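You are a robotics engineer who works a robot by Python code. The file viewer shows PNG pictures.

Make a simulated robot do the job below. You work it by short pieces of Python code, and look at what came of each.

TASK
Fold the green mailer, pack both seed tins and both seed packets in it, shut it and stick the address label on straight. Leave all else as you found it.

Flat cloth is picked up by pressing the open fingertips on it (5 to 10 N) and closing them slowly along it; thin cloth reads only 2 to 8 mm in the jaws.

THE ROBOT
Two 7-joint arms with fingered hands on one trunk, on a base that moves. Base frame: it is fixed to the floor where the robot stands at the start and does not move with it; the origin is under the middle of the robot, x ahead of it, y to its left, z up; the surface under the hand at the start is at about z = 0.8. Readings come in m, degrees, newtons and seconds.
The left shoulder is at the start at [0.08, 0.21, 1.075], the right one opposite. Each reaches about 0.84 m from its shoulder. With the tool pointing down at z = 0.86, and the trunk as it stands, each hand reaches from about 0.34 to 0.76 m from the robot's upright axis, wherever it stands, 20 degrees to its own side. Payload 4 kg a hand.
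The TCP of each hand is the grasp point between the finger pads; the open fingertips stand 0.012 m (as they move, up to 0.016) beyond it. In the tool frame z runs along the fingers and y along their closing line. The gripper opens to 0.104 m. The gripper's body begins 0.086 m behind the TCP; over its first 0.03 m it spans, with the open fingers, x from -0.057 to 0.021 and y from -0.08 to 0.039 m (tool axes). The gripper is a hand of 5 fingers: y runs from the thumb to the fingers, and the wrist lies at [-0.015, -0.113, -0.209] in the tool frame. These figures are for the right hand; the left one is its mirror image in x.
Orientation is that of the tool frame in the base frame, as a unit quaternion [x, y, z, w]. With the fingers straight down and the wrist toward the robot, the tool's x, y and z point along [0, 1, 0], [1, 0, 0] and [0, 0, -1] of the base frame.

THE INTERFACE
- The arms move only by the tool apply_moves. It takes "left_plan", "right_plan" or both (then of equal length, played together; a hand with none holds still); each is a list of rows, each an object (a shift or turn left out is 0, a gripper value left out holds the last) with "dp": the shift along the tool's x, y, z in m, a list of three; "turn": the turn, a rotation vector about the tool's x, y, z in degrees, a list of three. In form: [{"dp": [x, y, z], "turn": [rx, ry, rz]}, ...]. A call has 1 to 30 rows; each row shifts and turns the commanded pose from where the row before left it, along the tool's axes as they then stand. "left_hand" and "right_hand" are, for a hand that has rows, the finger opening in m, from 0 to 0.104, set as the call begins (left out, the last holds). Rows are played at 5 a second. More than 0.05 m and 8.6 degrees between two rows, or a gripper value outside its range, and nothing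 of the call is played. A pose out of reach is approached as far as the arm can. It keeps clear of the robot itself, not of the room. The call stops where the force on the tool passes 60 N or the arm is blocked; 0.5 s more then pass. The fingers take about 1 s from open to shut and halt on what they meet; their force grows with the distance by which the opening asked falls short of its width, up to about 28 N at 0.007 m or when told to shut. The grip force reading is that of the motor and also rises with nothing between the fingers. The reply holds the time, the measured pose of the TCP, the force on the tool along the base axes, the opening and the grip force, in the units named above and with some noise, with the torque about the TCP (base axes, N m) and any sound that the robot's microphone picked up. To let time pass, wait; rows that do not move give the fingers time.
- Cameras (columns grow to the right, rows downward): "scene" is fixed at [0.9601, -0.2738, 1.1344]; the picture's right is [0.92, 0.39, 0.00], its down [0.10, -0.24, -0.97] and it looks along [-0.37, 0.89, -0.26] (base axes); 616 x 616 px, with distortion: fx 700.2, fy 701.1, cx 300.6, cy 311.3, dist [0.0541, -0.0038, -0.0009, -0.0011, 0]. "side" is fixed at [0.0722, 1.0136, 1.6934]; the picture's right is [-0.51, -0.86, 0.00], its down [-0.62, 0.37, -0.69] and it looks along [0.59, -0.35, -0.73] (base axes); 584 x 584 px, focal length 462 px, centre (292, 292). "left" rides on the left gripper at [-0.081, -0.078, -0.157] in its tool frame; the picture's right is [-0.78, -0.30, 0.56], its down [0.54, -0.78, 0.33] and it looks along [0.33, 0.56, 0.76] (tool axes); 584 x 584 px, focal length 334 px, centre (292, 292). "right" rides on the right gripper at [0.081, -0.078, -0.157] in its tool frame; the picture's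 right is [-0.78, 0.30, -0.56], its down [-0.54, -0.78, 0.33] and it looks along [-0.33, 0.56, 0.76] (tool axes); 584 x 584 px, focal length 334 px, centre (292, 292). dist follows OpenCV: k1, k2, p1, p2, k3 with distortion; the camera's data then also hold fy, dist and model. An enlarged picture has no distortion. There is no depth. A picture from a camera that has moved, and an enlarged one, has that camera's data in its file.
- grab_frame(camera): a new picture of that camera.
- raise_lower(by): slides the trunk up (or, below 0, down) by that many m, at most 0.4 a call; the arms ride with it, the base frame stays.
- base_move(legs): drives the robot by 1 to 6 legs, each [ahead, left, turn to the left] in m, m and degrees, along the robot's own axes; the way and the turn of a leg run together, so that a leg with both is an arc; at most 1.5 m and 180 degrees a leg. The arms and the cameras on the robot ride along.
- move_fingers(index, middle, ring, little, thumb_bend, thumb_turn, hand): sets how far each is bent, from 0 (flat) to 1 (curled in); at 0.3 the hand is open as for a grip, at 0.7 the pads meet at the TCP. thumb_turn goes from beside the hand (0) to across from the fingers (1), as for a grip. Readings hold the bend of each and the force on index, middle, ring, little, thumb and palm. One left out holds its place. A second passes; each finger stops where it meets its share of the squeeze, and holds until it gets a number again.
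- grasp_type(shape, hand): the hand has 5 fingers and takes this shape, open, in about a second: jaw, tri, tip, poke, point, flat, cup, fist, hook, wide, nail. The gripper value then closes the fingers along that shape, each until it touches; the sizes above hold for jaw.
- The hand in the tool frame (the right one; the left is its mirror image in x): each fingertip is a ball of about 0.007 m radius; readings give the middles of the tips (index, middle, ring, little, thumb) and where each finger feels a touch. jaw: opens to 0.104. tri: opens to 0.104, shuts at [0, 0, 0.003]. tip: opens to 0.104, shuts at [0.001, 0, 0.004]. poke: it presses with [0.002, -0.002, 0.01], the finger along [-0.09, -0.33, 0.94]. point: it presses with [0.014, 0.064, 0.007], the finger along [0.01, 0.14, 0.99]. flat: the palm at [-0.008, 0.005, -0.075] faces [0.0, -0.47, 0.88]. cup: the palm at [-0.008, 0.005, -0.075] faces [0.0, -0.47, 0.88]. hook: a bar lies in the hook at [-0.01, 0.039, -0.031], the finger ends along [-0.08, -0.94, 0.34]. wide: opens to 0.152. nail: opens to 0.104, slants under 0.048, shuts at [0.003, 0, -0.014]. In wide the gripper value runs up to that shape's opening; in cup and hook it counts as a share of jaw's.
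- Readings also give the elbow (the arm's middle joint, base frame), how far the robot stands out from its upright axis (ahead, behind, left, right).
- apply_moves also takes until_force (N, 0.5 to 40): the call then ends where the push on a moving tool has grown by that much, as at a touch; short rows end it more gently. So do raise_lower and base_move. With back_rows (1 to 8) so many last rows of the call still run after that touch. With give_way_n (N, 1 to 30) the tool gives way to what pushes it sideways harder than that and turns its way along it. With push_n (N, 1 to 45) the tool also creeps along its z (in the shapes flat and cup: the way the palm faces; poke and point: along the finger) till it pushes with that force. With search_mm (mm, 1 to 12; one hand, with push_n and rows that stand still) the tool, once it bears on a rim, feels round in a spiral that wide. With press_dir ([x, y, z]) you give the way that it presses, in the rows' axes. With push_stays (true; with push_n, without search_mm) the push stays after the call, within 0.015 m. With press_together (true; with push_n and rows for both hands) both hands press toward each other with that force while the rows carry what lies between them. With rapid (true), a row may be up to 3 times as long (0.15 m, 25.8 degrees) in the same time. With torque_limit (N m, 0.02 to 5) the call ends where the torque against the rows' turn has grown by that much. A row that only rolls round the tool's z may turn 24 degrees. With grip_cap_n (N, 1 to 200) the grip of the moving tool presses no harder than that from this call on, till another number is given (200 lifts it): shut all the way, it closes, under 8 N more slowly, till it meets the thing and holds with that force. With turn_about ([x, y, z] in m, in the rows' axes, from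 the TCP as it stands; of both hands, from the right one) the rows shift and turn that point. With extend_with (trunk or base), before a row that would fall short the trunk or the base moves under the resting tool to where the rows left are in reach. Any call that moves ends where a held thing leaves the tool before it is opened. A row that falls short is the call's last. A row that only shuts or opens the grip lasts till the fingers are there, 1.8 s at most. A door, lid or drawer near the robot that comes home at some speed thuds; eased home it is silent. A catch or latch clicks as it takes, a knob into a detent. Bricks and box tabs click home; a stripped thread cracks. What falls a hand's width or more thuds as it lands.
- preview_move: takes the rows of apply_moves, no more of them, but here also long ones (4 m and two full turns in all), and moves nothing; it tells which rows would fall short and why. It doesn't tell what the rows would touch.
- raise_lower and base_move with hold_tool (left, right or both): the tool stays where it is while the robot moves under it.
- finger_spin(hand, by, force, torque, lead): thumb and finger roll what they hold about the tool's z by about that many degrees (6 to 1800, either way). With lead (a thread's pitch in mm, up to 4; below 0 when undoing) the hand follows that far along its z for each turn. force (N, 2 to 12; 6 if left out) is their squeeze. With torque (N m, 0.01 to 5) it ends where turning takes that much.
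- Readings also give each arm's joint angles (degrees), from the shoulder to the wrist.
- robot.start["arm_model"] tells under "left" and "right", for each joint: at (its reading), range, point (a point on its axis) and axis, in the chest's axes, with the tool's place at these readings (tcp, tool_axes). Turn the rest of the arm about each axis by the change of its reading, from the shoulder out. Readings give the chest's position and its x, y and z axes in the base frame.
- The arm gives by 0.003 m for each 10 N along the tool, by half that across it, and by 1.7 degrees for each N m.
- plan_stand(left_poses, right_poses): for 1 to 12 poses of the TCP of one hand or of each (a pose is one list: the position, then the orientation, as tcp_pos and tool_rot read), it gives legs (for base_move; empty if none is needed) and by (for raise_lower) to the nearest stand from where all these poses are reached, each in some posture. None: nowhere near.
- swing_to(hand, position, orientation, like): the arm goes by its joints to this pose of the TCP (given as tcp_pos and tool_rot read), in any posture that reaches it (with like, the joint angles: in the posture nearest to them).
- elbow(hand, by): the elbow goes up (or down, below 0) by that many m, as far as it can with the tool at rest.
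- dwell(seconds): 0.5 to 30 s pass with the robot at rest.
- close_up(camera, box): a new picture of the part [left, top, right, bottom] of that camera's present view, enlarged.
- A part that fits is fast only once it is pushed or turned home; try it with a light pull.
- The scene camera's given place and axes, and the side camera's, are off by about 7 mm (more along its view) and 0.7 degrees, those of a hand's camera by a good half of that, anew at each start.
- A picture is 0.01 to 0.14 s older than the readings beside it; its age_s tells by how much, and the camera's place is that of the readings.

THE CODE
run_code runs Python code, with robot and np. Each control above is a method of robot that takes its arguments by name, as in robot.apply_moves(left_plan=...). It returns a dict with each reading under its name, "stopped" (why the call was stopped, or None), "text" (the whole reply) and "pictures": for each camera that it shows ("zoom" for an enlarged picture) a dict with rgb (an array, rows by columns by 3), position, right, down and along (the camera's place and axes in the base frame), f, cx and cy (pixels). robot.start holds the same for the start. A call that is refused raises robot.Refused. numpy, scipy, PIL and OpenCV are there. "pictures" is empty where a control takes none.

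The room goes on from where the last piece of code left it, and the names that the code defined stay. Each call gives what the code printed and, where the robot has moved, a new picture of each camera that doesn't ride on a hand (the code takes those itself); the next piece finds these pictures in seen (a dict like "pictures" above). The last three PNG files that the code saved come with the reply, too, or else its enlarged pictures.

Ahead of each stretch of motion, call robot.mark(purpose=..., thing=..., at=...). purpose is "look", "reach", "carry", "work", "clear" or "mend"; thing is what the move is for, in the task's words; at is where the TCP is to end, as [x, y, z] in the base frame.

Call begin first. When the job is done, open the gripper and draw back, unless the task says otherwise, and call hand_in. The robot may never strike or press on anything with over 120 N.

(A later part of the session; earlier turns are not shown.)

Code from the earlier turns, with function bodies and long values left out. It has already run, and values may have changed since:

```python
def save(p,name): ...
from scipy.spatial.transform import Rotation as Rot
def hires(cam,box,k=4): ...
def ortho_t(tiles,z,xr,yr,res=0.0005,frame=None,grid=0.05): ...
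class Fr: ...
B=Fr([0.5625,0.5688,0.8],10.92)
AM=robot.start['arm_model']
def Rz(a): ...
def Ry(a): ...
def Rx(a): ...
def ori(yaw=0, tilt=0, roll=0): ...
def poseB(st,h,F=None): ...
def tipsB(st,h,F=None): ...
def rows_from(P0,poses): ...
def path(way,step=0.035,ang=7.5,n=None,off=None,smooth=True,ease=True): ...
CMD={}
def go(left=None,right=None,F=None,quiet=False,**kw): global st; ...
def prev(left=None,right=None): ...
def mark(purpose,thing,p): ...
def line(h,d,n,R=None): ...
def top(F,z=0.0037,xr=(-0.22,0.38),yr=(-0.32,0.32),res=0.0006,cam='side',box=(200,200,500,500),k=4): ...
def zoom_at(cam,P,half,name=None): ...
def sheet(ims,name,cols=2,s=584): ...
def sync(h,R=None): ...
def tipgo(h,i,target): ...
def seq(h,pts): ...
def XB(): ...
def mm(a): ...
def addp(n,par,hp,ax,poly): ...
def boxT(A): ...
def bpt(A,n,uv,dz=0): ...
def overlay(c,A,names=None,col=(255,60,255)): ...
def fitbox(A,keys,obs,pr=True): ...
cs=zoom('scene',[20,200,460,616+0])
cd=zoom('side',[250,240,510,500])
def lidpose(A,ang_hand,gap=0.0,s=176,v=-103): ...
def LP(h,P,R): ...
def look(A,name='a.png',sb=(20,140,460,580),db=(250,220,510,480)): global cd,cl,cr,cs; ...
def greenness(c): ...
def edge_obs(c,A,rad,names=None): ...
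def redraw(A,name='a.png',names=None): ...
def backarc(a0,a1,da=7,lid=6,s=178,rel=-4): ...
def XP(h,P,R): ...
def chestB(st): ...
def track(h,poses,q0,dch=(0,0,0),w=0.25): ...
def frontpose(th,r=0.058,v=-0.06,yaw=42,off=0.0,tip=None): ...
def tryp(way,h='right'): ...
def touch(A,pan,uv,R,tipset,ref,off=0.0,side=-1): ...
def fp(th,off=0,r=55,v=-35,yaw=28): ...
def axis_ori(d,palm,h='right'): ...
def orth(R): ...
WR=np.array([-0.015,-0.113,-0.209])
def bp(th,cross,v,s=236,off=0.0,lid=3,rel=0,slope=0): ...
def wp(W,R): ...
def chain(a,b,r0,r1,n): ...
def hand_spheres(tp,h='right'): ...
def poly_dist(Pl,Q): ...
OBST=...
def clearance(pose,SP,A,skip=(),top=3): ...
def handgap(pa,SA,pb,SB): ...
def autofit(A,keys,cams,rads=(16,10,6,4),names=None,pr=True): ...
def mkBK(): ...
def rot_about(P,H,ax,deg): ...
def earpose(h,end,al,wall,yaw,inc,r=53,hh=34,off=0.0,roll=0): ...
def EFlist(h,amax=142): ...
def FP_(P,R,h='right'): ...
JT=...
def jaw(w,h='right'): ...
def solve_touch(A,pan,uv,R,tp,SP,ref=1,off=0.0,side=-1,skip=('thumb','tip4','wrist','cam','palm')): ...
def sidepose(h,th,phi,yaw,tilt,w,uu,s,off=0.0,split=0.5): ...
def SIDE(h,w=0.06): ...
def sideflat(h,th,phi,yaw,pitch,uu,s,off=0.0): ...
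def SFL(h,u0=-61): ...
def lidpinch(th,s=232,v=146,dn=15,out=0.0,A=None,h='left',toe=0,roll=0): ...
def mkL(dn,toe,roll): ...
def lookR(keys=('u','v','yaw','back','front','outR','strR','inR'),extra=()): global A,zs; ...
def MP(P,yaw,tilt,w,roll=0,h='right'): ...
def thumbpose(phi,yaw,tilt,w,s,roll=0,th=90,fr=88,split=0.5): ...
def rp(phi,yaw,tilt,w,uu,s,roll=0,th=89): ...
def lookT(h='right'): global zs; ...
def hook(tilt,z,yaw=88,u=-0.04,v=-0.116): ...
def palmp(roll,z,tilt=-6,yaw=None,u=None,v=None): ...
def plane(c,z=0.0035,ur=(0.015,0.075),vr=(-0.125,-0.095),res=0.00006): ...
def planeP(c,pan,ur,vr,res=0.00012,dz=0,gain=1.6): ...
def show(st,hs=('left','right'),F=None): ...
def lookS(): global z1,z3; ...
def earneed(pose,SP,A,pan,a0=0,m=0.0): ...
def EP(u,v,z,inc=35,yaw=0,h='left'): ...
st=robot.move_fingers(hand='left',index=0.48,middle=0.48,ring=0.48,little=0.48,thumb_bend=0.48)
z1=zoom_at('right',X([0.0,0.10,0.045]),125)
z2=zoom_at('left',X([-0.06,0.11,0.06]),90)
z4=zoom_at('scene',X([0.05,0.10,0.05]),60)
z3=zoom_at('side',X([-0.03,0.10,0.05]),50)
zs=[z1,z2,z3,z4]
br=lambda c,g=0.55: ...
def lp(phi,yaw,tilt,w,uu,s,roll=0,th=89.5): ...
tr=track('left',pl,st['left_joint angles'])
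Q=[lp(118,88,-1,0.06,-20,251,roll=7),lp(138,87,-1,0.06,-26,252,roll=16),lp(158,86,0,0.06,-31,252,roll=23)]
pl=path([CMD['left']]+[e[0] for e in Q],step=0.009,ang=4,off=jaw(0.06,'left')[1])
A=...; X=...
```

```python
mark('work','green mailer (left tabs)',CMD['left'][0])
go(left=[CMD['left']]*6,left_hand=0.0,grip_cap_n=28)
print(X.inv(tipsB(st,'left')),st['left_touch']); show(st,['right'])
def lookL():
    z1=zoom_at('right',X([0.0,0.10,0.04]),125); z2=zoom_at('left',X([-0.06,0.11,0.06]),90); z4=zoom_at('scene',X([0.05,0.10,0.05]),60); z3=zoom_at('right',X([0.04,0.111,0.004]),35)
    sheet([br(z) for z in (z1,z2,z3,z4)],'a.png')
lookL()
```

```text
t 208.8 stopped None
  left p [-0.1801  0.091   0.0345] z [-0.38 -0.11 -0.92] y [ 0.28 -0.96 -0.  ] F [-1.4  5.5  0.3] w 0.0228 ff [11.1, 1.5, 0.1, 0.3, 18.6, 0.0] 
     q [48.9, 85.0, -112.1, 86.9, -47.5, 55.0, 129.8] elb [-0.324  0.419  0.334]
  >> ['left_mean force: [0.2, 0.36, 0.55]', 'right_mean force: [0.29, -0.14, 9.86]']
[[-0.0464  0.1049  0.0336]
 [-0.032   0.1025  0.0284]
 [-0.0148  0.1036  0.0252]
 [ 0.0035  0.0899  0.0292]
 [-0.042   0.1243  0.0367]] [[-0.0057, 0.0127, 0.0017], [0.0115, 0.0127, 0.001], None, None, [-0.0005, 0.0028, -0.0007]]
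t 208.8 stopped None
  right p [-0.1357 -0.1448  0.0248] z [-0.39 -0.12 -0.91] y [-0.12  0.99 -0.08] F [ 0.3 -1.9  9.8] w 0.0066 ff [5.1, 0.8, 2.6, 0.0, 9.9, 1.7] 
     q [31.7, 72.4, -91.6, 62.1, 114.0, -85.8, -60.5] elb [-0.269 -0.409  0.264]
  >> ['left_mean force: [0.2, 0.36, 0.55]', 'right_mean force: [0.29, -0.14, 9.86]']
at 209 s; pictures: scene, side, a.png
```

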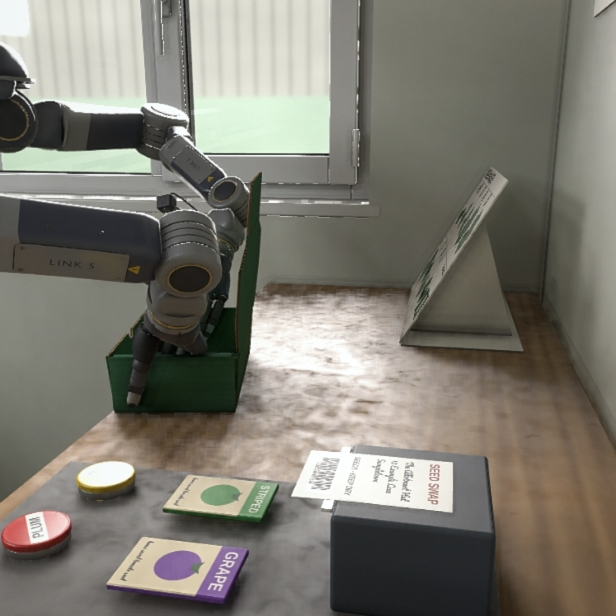

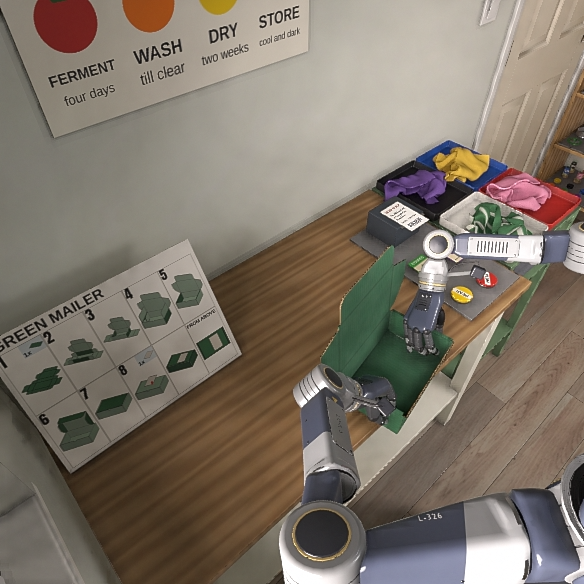

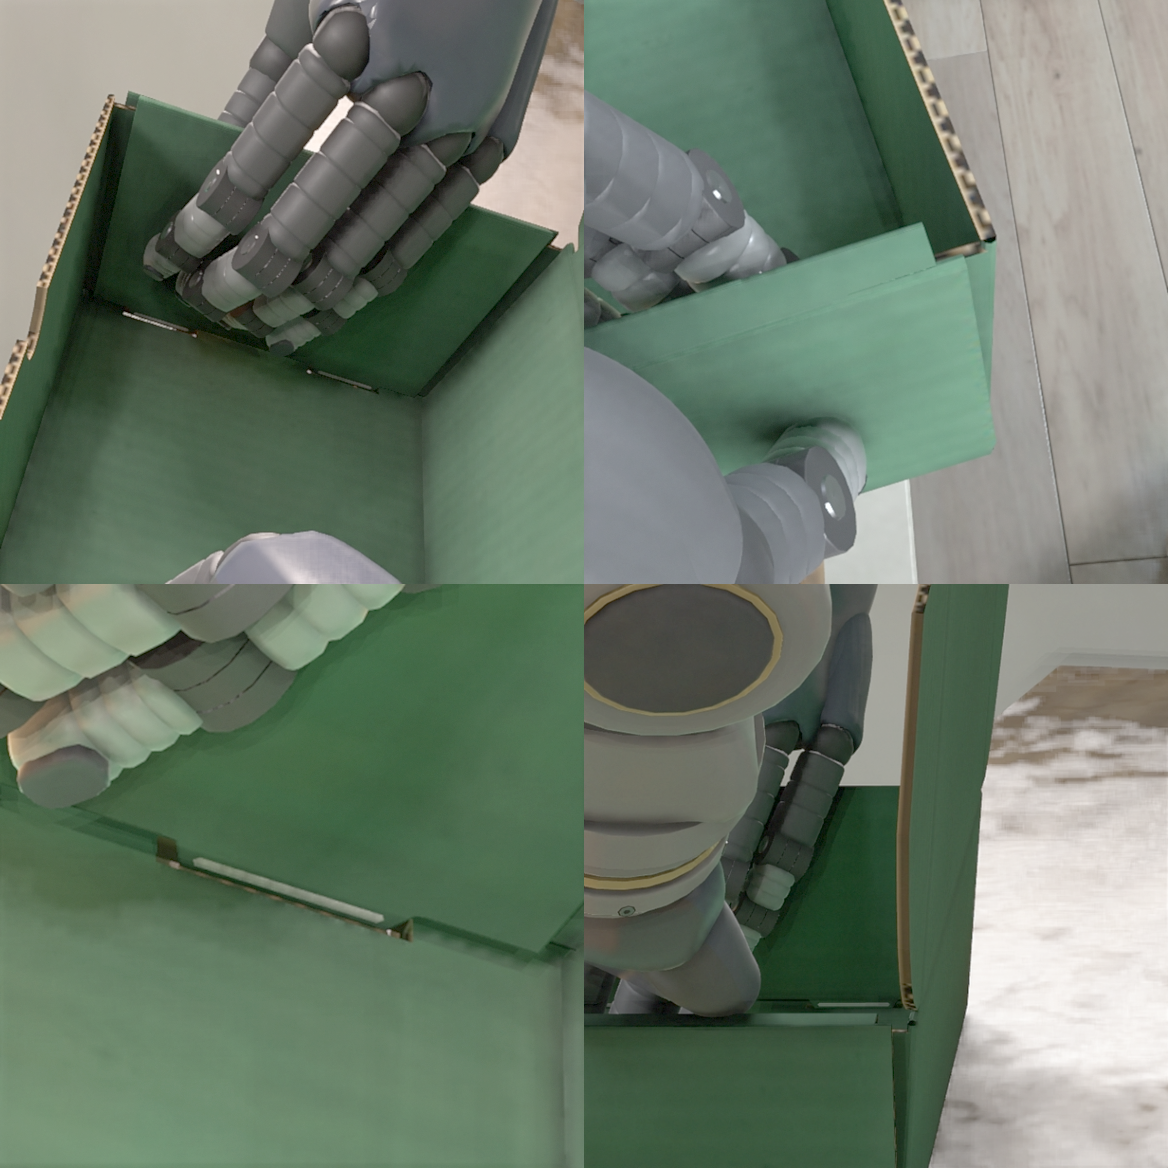

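```python
tp=np.array(st['left_fingertips'])
p0,R0=CMD['left']; piv=p0+R0@tp[2]; ax=X.R@[0,1,0]; pl=[]
for k in range(1,8):
    Q=Rot.from_rotvec(ax*np.radians(k*0.5)).as_matrix(); pl.append((piv+Q@(p0-piv)+X.R@[0,0.001*k/7,-0.0021*k],Q@R0))
go(left=pl,left_hand=0.0,grip_cap_n=9,until_force=26)
print(X.inv(tipsB(st,'left')),st['left_touch']); show(st,['right'])
lookL()
```

```text
t 210.7 stopped None
  left p [-0.1777  0.0902  0.0276] z [-0.41 -0.12 -0.9 ] y [ 0.27 -0.96 -0.  ] F [-3.4  4.1 13.2] w 0.0199 ff [0.6, 0.0, 0.1, 3.7, 6.8, 6.1] 
     q [47.2, 83.0, -112.2, 82.9, -46.1, 57.4, 128.3] elb [-0.317  0.414  0.323]
  >> ['heard: click, click']
[[-0.0453  0.1035  0.0271]
 [-0.0298  0.1013  0.0204]
 [-0.0142  0.1029  0.0154]
 [ 0.0055  0.0846  0.0203]
 [-0.0423  0.1255  0.0282]] [[-0.0062, 0.0101, 0.0032], None, None, [0.0499, 0.0165, -0.0751], [-0.0028, 0.0001, -0.0007]]
t 210.7 stopped None
  right p [-0.1362 -0.145   0.0248] z [-0.39 -0.12 -0.91] y [-0.12  0.99 -0.08] F [ 0.8 -0.6  8.5] w 0.0073 ff [5.4, 0.9, 3.3, 0.1, 9.8, 2.1] 
     q [31.5, 72.3, -91.6, 61.8, 114.1, -85.8, -60.6] elb [-0.269 -0.409  0.264]
  >> ['heard: click, click']
at 211 s; pictures: scene, side, a.png
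```

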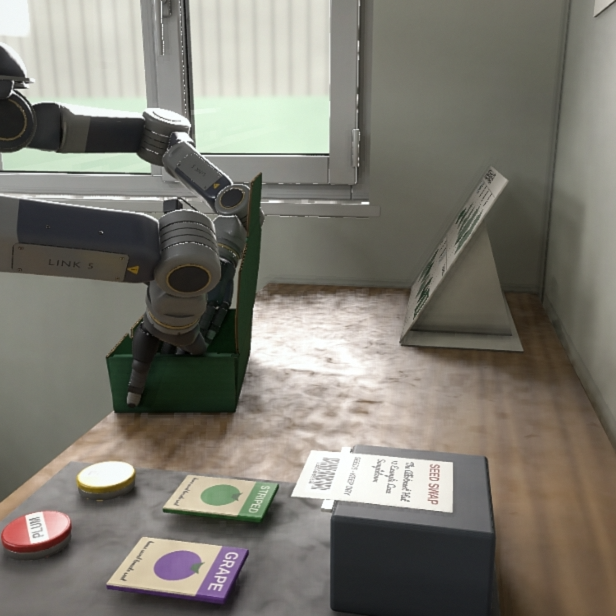

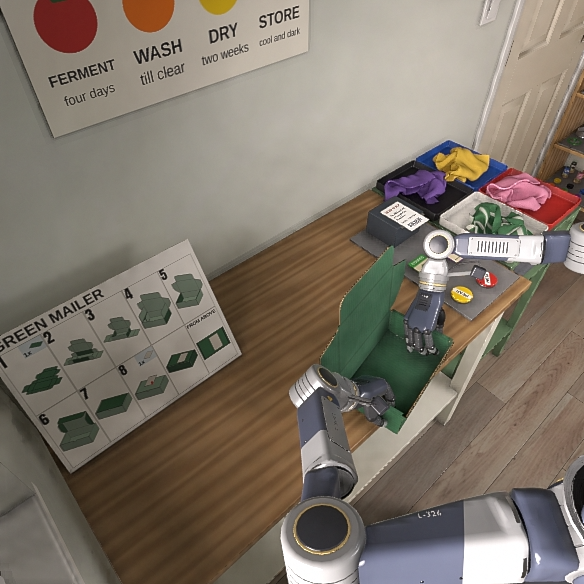

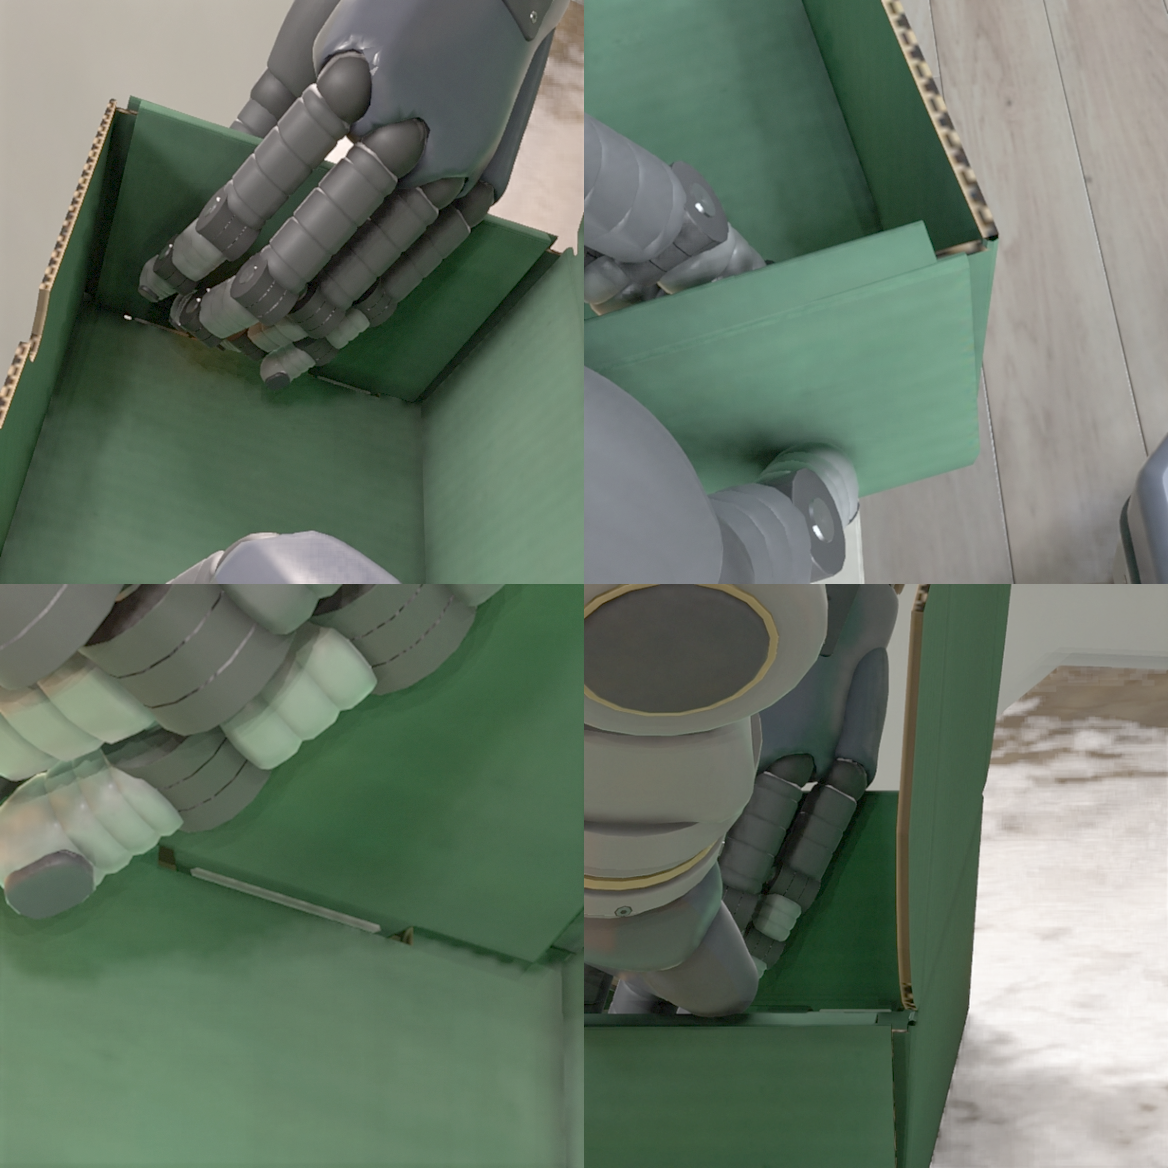

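```python
A.update(strL=80,inL=100,outL=90,earFL=90,earBL=90)
look(None,'a.png',(0,180,360,540),(260,260,480,480))
A=autofit(A,['u','v','yaw','back','front'],[cd,cs,cr,cl],rads=(8,5,4))
X=Fr([A['u'],A['v'],0],A['yaw'])
tgt=dict(u=-0.045,v=-0.05,yaw=0.0)
N=9; ts=np.cumsum([0.4,0.8,1,1,1,1,1,0.8,0.4]); ts/=ts[-1]
P={}
for h in ('left','right'):
    p0,R0=CMD[h]; up=poseB(st,h)[0][2]-p0[2]; print(h,up)
    P[h]=[(p0+[0,0,up*0.8],R0)]
    for t in ts:
        Q=Rz(t*(tgt['yaw']-A['yaw'])); c0=np.array([A['u'],A['v'],0]); c=c0+t*(np.array([tgt['u'],tgt['v'],0])-c0)
        P[h].append((c+Q@(p0-c0)+[0,0,up+0.001],Q@R0))
    P[h].append((P[h][-1][0]-[0,0,0.003],P[h][-1][1]))
if prev(P['left'],P['right']):
    mark('carry','green mailer',P['right'][-1][0])
    go(left=P['left'],right=P['right'])
    A.update(tgt)
    look(None,'a.png',(40,180,400,540),(260,220,480,440))
    A=autofit(A,['u','v','yaw','back','front'],[cd,cs,cr,cl],rads=(12,8,5,4))
    X=Fr([A['u'],A['v'],0],A['yaw']); redraw(A)
```

```text
fit u=-0.1130(0.3) v=-0.0202(0.4) yaw=11.6(0.1) back=85.4(0.1) front=85.9(0.4) n 275 med 0.81
left 0.006030474436611859
right 0.00290000000000001
every row is in reach
t 213.4 stopped None
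  left p [-0.0871  0.0701  0.0284] z [-0.43 -0.03 -0.9 ] y [ 0.07 -1.    0.  ] F [-3.8  3.7  7.6] w 0.0184 ff [0.8, 0.1, 0.2, 2.6, 5.9, 3.8] 
     q [24.7, 80.1, -106.1, 47.5, -41.5, 78.5, 113.7] elb [-0.248  0.323  0.307]
  right p [-0.0937 -0.1678  0.0252] z [-0.41 -0.03 -0.91] y [ 0.08  0.99 -0.07] F [-1.6 -3.4  0.9] w 0.0073 ff [4.2, 0.8, 0.9, 0.0, 9.1, 1.3] 
     q [32.3, 72.1, -88.3, 53.8, 114.2, -84.8, -58.8] elb [-0.272 -0.41   0.261]
fit u=-0.0450(0.2) v=-0.0510(0.3) yaw=-0.1(0.1) back=85.5(0.1) front=84.5(0.3) n 295 med 0.85
at 213 s; pictures: scene, side, a.png
```

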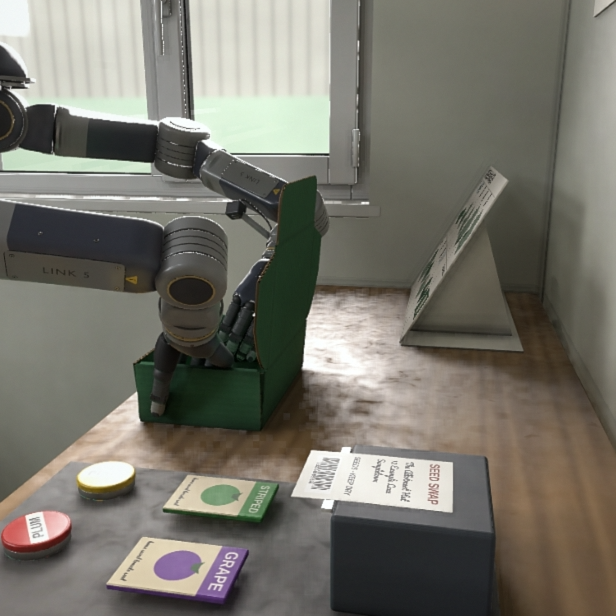

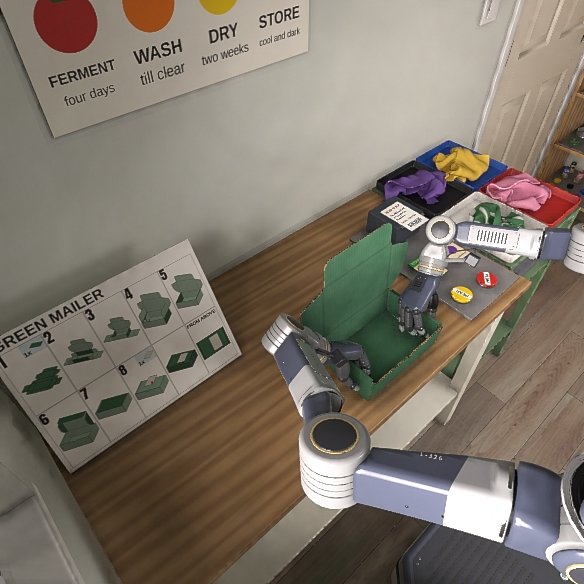

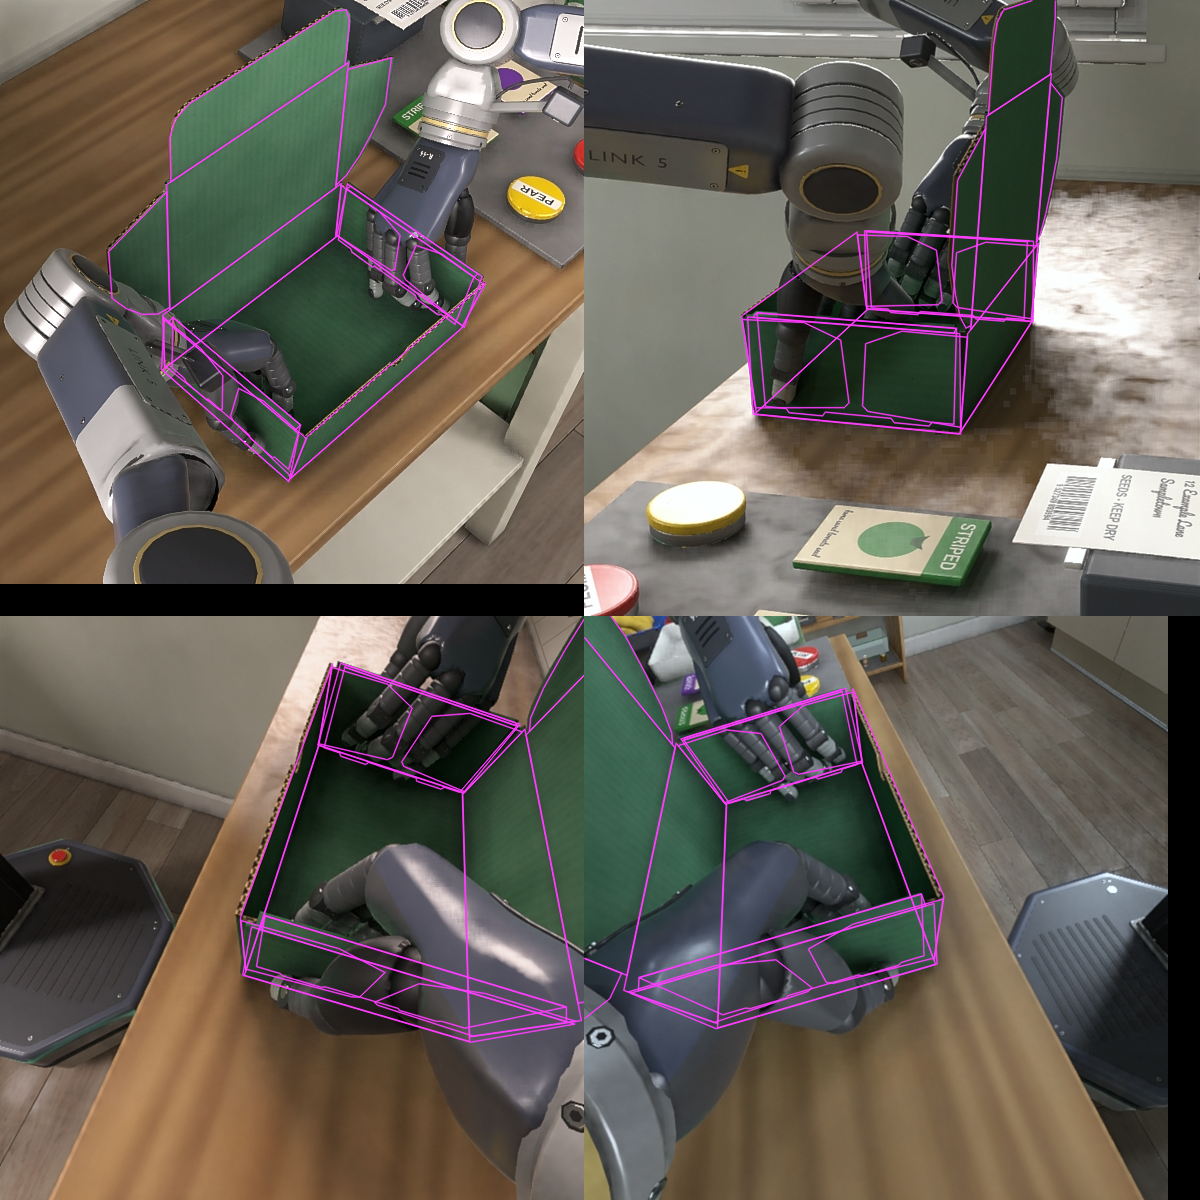

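```python
print(OBST); print(JT.keys())
look(A,'a.png',sb=(20,140,600,600),db=(230,200,530,500))
```

```text
{'table': ([-0.17, -0.535, -0.04], [0.417, 0.9, 0]), 'mat': ([-0.142, -0.51, 0], [0.283, -0.292, 0.006]), 'tins': ([-0.12, -0.465, 0], [-0.048, -0.305, 0.023]), 'packets': ([-0.012, -0.49, 0], [0.093, -0.315, 0.023]), 'printer': ([0.128, -0.475, 0], [0.27, -0.345, 0.085]), 'guide': ([0.165, 0.195, 0], [0.36, 0.6, 0.25])}
dict_keys([0.104, 0.05, 0.0, 0.152])
at 213 s; pictures: a.png
```

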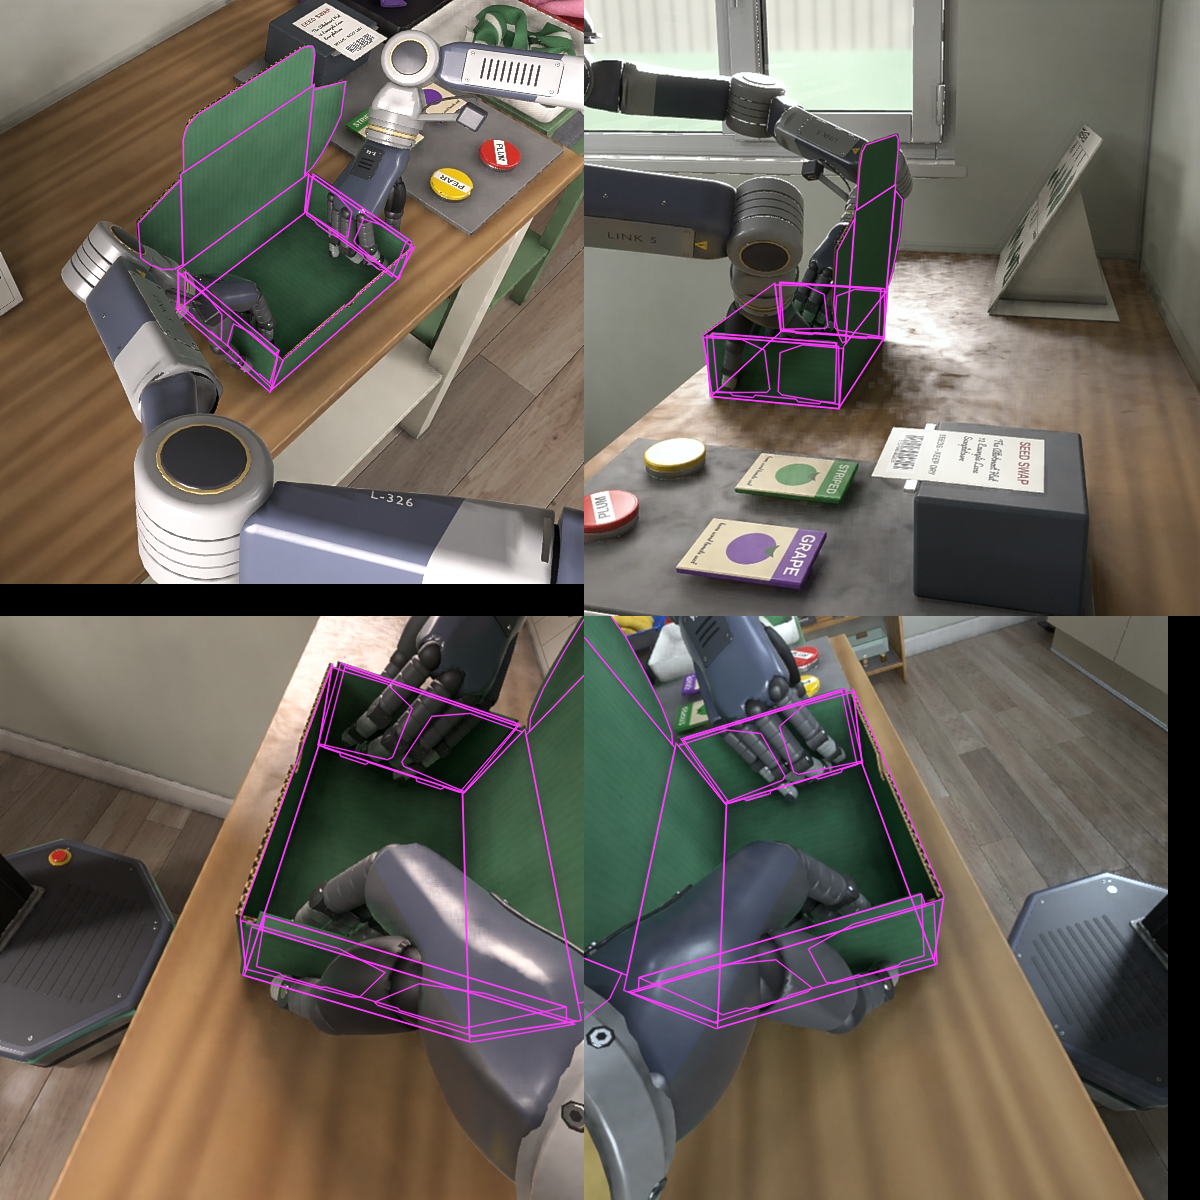

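```python
ts=hires('scene',[20,420,420,616],4); td=hires('side',[390,220,530,330],6)
ims=[]
for t in (ts,td):
    ims.append(ortho_t(t,0.022,(-0.14,0.12),(-0.52,-0.28),res=0.0004,frame=B,grid=0.02))
save(np.hstack(ims),'a.png')
zoom_at('scene',(0.0,-0.39,0.02),130,'b.png')
print(st['right_fingertips'] if 'right_fingertips' in st else [k for k in st])
```

```text
[[0.0053, 0.0117, 0.003], [-0.0111, 0.0144, 0.0019], [-0.0269, 0.0157, 0.0007], [-0.0429, 0.0411, -0.0122], [-0.0018, -0.0064, 0.0039]]
at 213 s; pictures: a.png, b.png
```

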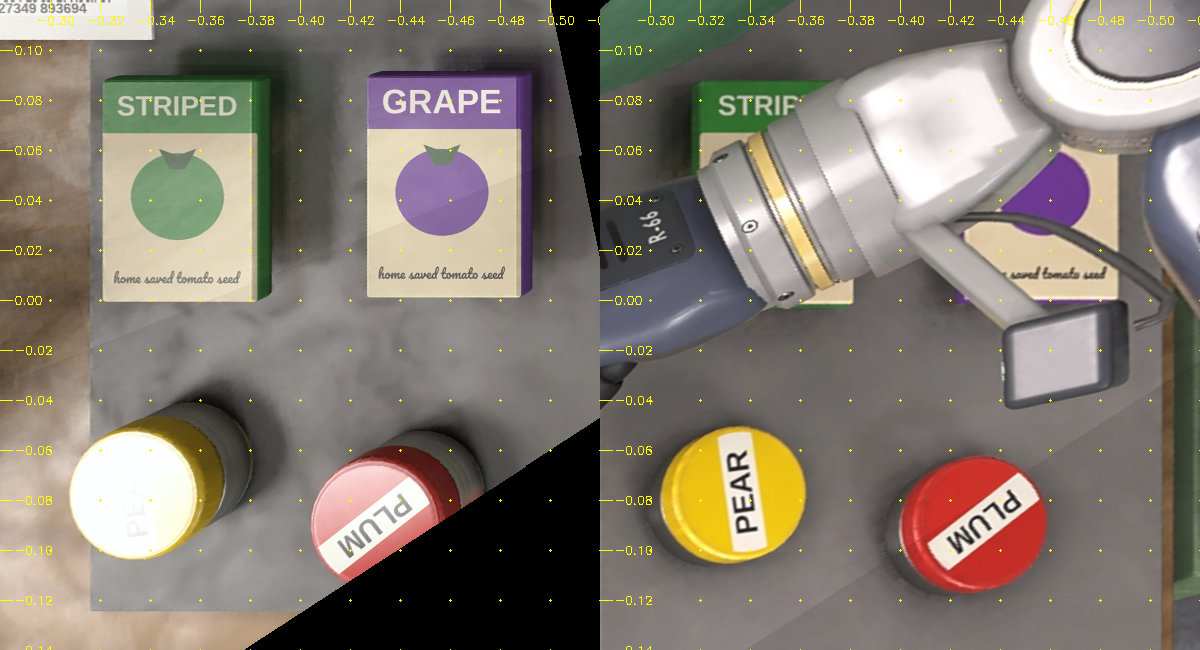

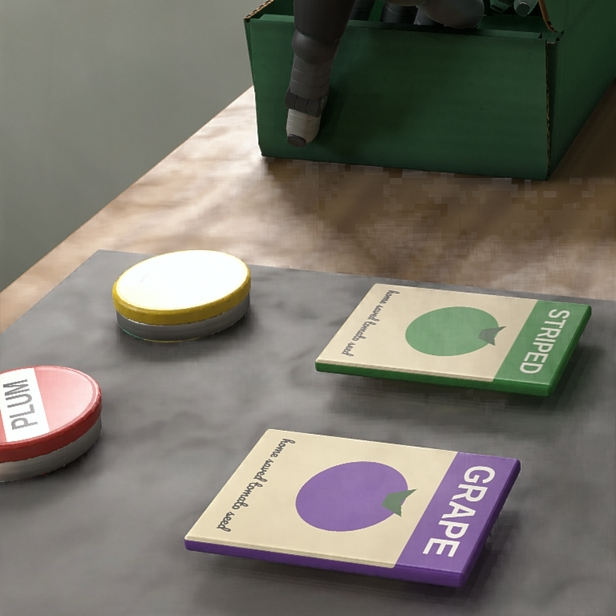

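```python
X=Fr([A['u'],A['v'],0],A['yaw'])
def PK(p,lean=20,yaw=90): return (np.array(p,float),Rz(yaw-90)@Ry(-lean)@ori(90))
SL=hand_spheres(np.array(st['left_fingertips']),'left'); pL=poseB(st,'left')
PL=X.inv(SL[0][:,:3]@pL[1].T+pL[0]); 
for z0,z1 in ((0,0.03),(0.03,0.06),(0.06,0.09),(0.09,0.13),(0.13,0.2)):
    k=(PL[:,2]>z0)&(PL[:,2]<=z1); i=np.argmin(np.where(k,PL[:,1]-SL[0][:,3],9)); print(z0,z1,PL[i].round(3),round(PL[i,1]-SL[0][i,3],3),SL[1][i])
p0,R0=CMD['right']
for lean in (10,15,20,25,30):
    print(lean,tryp([(p0+[0,0,0.09],R0),PK((0.044,-0.352,0.10),lean),PK((0.044,-0.352,0.02),lean),PK((0.046,-0.457,0.06),lean),PK((0.046,-0.457,0.02),lean)]))
```

```text
0 0.03 [0.007 0.085 0.028] 0.077 dist3
0.03 0.06 [0.002 0.074 0.046] 0.065 prox2
0.06 0.09 [-0.01   0.079  0.064] 0.07 prox1
0.09 0.13 [0.004 0.092 0.096] 0.079 palm
0.13 0.2 [0.005 0.157 0.132] 0.137 palm
10 right hand would fall short: row 4, 5 (row 4: joint 4 at its end (1 is at the shoulder); short by 0.048 m and 0.0 degrees; no clear posture reaches the last pose from here; it does with the base 0.1 m ahead and 0.0 to the left; it does with the tool turned by [-16.0, -25.0, -6.0] degrees about the base axes; with extend_with the robot looks for a place from which the rows are in reach)
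15 right hand would fall short: row 4, 5 (row 4: joint 4 at its end (1 is at the shoulder); short by 0.013 m and 0.0 degrees; no clear posture reaches the last pose from here; it does with the base 0.1 m ahead and 0.0 to the left; it does with the tool turned by [-8.0, -12.0, -4.0] degrees about the base axes; with extend_with the robot looks for a place from which the rows are in reach)
20 every row is in reach
25 every row is in reach
30 every row is in reach
at 213 s; pictures: scene, side
```

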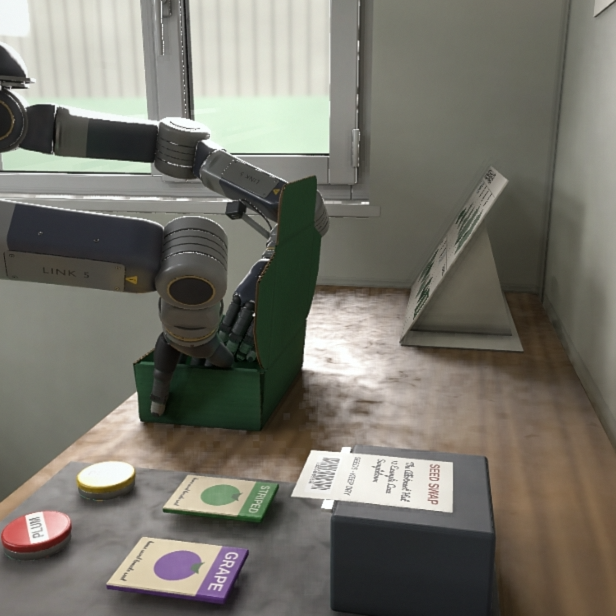

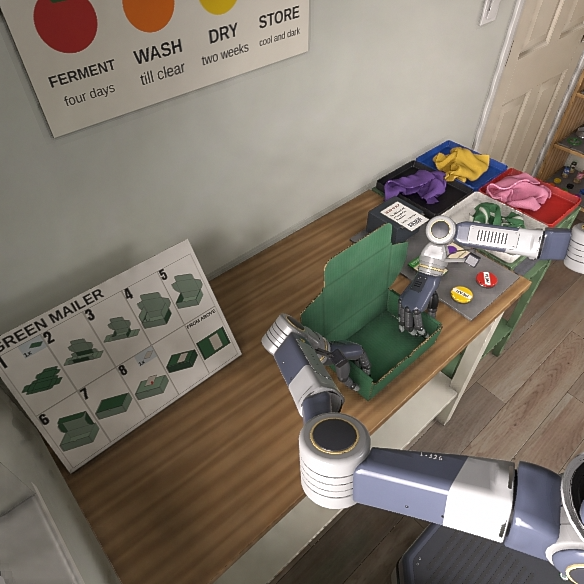

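```python
p0,R0=CMD['right']
way=[(p0,R0),PK(p0+[0.006,-0.002,0.03],-18,86),PK(p0+[0.016,-0.006,0.075],-2,88),PK((-0.05,-0.23,0.115),10),PK((0.02,-0.335,0.095),15),PK((0.036,-0.352,0.062),15)]
pp=path(way,step=0.04)
SP=hand_spheres(jaw(0.045),'right')
for p in [(p0,R0)]+pp: print(p[0].round(3),clearance(p,SP,A,top=4))
prev(right=pp)
```

```text
[-0.094 -0.167  0.023] ['palm-strR -9', 'palm-inR -8', 'palm-outR -7', 'palm-earBR -5']
[-0.092 -0.168  0.033] ['palm-strR -2', 'palm-inR -1', 'palm-outR 3', 'palm-earBR 4']
[-0.089 -0.169  0.049] ['tip3-inR 13', 'prox3-strR 16', 'tip3-earBR 17', 'tip2-earFR 17']
[-0.086 -0.17   0.068] ['tip3-inR 13', 'tip3-strR 14', 'tip2-earFR 17', 'tip3-outR 19']
[-0.082 -0.172  0.088] ['tip1-inR 14', 'tip1-strR 15', 'tip0-earFR 19', 'tip1-outR 20']
[-0.075 -0.177  0.102] ['tip0-strR 20', 'tip0-inR 20', 'tip0-earFR 25', 'tip0-outR 25']
[-0.06  -0.21   0.113] ['tip0-strR 28', 'tip0-outR 30', 'tip0-inR 31', 'tip0-earFR 35']
[-0.043 -0.243  0.115] ['tip3-dustR 35', 'tip0-strR 50', 'tip0-outR 50', 'tip0-inR 54']
[-0.023 -0.274  0.112] ['dist3-dustR 23', 'prox2-lid 65', 'tip0-outR 75', 'dist1-strR 75']
[-0.003 -0.304  0.106] ['prox2-dustR 28', 'tip4-packets 73', 'prox2-lid 84', 'tip4-tins 85']
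[ 0.015 -0.33   0.098] ['prox2-dustR 45', 'tip0-packets 64', 'tip0-mat 79', 'tip0-tins 84']
[ 0.03  -0.346  0.078] ['tip0-packets 42', 'tip0-mat 59', 'tip3-printer 62', 'prox2-dustR 62']
[ 0.036 -0.352  0.062] ['tip0-packets 26', 'tip0-mat 43', 'tip0-table 49', 'tip3-printer 53']
every row is in reach
at 213 s; pictures: scene, side
```

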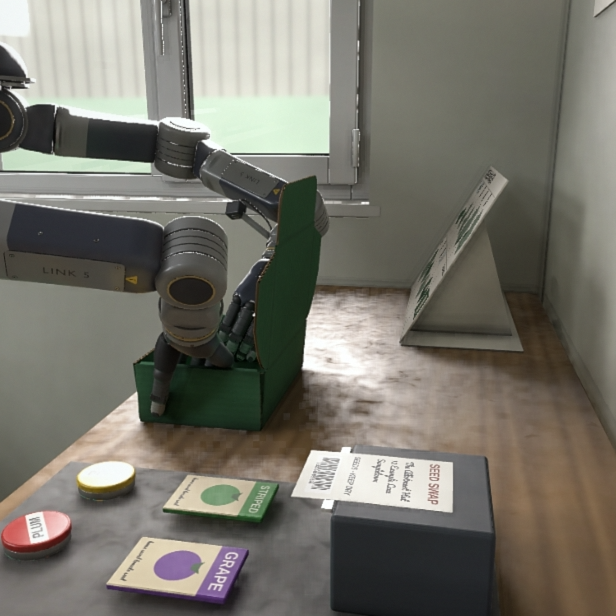

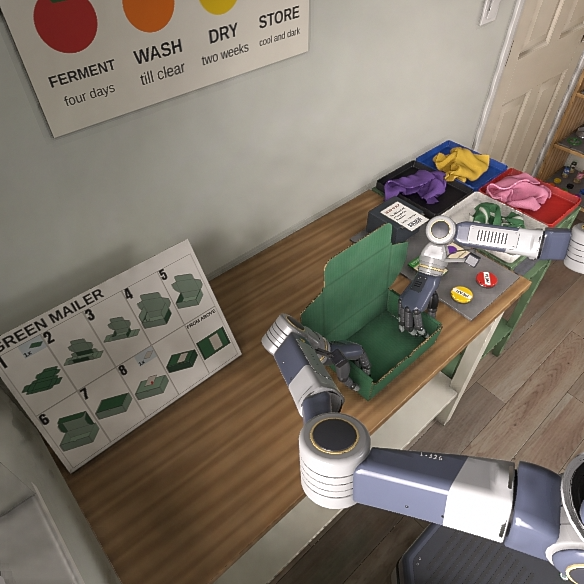

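```python
mark('reach','seed packet STRIPED',pp[-1][0])
go(right=[CMD['right']]*2+pp,right_hand=0.055)
if not st['stopped']:
    st=robot.grasp_type(shape='tri',hand='right'); show(st); print(st['right_fingertips'])
look(A,'a.png',sb=(20,240,400,616),db=(300,200,520,420))
```

```text
t 218.4 stopped None
  right p [ 0.036  -0.3502  0.0658] z [ 0.32  0.03 -0.95] y [-0.01  1.    0.03] F [-1.2  0.2  0.5] w 0.0563 ff [0.0, 0.0, 0.0, 0.0, 0.0, 0.0] 
     q [46.6, 75.3, -76.4, 43.2, 111.3, -77.4, -107.0] elb [-0.318 -0.461  0.273]
t 219.3 stopped None
  left p [-0.085   0.0689  0.0273] z [-0.43 -0.03 -0.9 ] y [ 0.07 -1.    0.  ] F [-0.7  0.   5.3] w 0.0174 ff [3.3, 0.4, 0.5, 1.7, 5.1, 4.1] 
     q [24.9, 80.3, -105.9, 47.9, -41.3, 78.4, 114.0] elb [-0.245  0.322  0.307]
  right p [ 0.0361 -0.3501  0.0658] z [ 0.32  0.03 -0.95] y [-0.01  1.    0.03] F [-0.5  0.2  0. ] w 0.0967 ff [0.0, 0.0, 0.1, 0.0, 0.0, 0.0] 
     q [46.6, 75.3, -76.4, 43.1, 111.4, -77.4, -107.0] elb [-0.318 -0.461  0.273]
[[0.0082, 0.0562, 0.0046], [-0.0093, 0.0581, 0.0037], [-0.0247, -0.008, -0.0528], [-0.0375, -0.0082, -0.0583], [0.0005, -0.0596, 0.0019]]
at 220 s; pictures: scene, side, a.png
```

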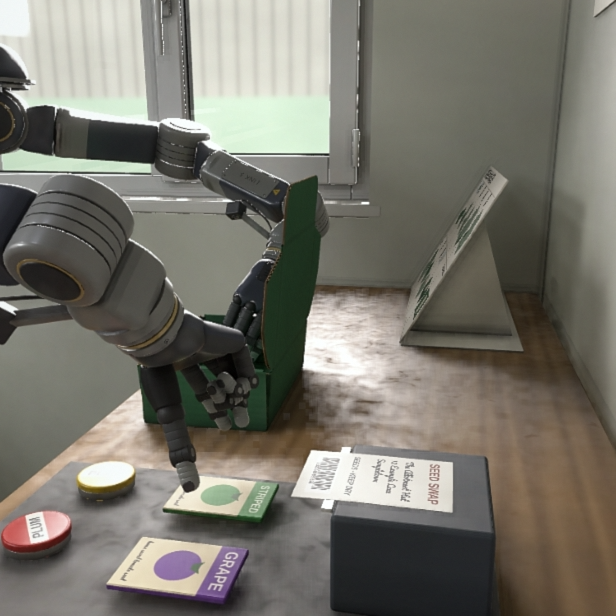

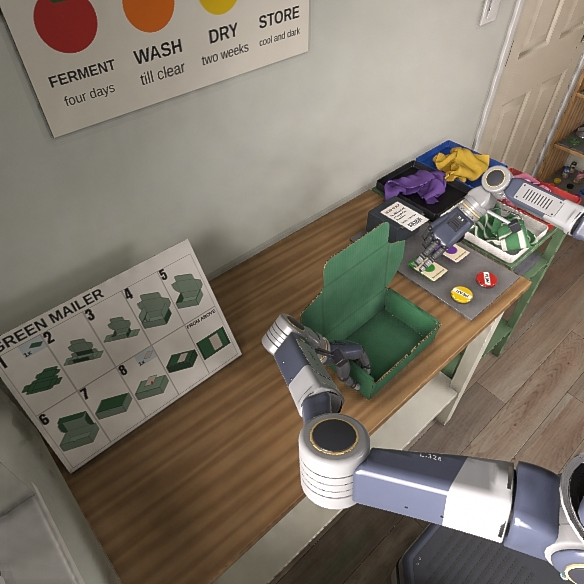

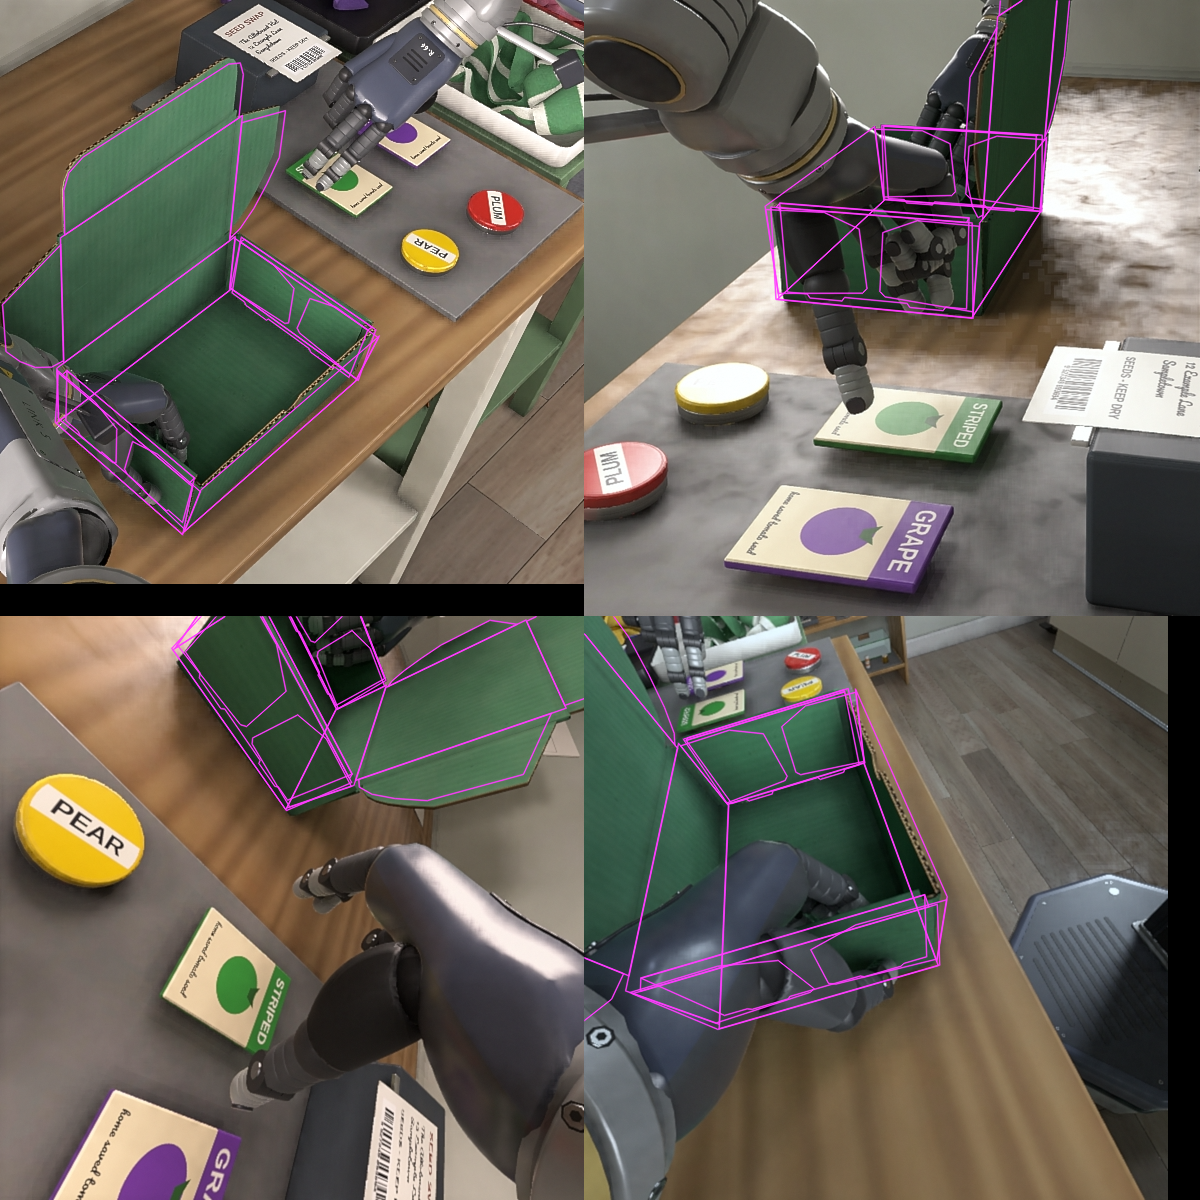

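```python
print(AM['right']['range'], chestB(st)[0])
print(st['text'][:1500])
A=autofit(A,['u','v','yaw','back','front','lid'],[cd,cs,cr,cl]); X=Fr([A['u'],A['v'],0],A['yaw'])
q=st['right_joint angles']
for P in [PK((0.036,-0.352,0.062),15),PK((0.044,-0.352,0.02),15),PK((0.044,-0.352,0.02),20),PK((0.046,-0.457,0.02),22),PK((-0.04,-0.09,0.10),18),PK((-0.04,-0.09,0.02),18)]:
    r=track('right',[P]*3,q)[-1]; print(r[0].round(0),round(r[1],4),round(r[2],1),r[3].round(3))
save(ortho_t([cr],0.022,(-0.14,0.12),(-0.52,-0.28),res=0.0003,frame=B,grid=0.02),'b.png')
```

```text
[[-107.0, 107.0], [-66.0, 124.0], [-147.0, 147.0], [2.0, 147.0], [-164.0, 164.0], [-115.0, 115.0], [-172.0, 172.0]] [-0.5826 -0.0318  0.3511]
time: 219.3
left_tcp_pos: [0.466, 0.6204, 0.8273]
left_tool_rot: [0.967, 0.127, -0.22, 0.03]
left_contact_force: [-0.7, -0.1, 5.3]
left_wrist_torque: [0.02, -0.43, -0.06]
left_width: 0.0174
left_gripper_force: 8.3
left_shape: wide
left_bend: [0.63, 0.61, 0.61, 0.49, 0.76, 1.0]
left_finger forces: [3.3, 0.4, 0.5, 1.7, 5.1, 4.1]
left_fingertips: [[-0.0059, 0.0166, 0.0037], [0.0115, 0.0193, 0.0033], [0.0272, 0.0191, 0.0006], [0.0421, 0.037, -0.012], [-0.001, -0.0027, 0.0001]]
left_touch: [[-0.0043, 0.0126, 0.0042], [0.0114, 0.0119, 0.0028], [0.0276, 0.013, 0.0], [0.0505, 0.015, -0.0747], [-0.0021, 0.0026, 0.0004]]
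left_joint angles: [24.9, 80.3, -105.9, 47.9, -41.3, 78.4, 114.0]
left_elbow: [0.2611, 0.8389, 1.1067]
right_tcp_pos: [0.6643, 0.2319, 0.8658]
right_tool_rot: [-0.099, 0.982, 0.029, 0.159]
right_contact_force: [-0.5, 0.1, 0.0]
right_wrist_torque: [0.02, 0.04, 0.01]
right_width: 0.0967
right_gripper_force: 0.0
right_shape: tri
right_bend: [0.32, 0.31, 0.94, 0.94, 0.35, 1.0]
right_finger forces: [0.0, 0.0, 0.1, 0.0, 0.0, 0.0]
right_fingertips: [[0.0082, 0.0562, 0.0046], [-0.0093, 0.0581, 0.0037], [-0.0247, -0.008, -0.0528], [-0.0375, -0.0082, -0.0583], [0.0005, -0.0596, 0.0019]]
right_joint angles: [46.6, 75.3, -76.4, 43.1, 111.4, -77.4, -107.0]
right_elbow: [0.3376, 0.0561, 1.0728]
trunk travel left (down, up): [-0.527, 0.313]
robot x, y, heading: [-0.0035, 0.4275, 11.1]
stands out: [0.66, 0.27, 0.418, 0.505]
chest position: [-0.0035, 0.4272, 1.1511]
chest axes: [[0.980
fit u=-0.0409(0.2) v=-0.0526(0.3) yaw=1.4(0.1) back=86.0(0.4) front=86.8(0.3) lid=-0.6(0.6) n 318 med 0.96
[  41.   72.  -61.   38.   95.  -84. -104.] 0.0 30.5 [-0.303 -0.441  0.246]
[  37.   69.  -58.   30.   92.  -82. -110.] 0.0 28.4 [-0.293 -0.423  0.233]
[  41.   66.  -59.   38.   92.  -79. -111.] 0.0 36.3 [-0.312 -0.434  0.218]
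[  35.   77.  -45.    2.   87.  -86. -137.] 0.007 0.0 [-0.273 -0.418  0.27 ]
[ 35.  68. -75.  84.  83. -65. -55.] 0.0 50.0 [-0.289 -0.418  0.233]
[ 36.  58. -78.  80.  77. -60. -62.] 0.0 55.2 [-0.311 -0.405  0.186]
at 220 s; pictures: b.png
```

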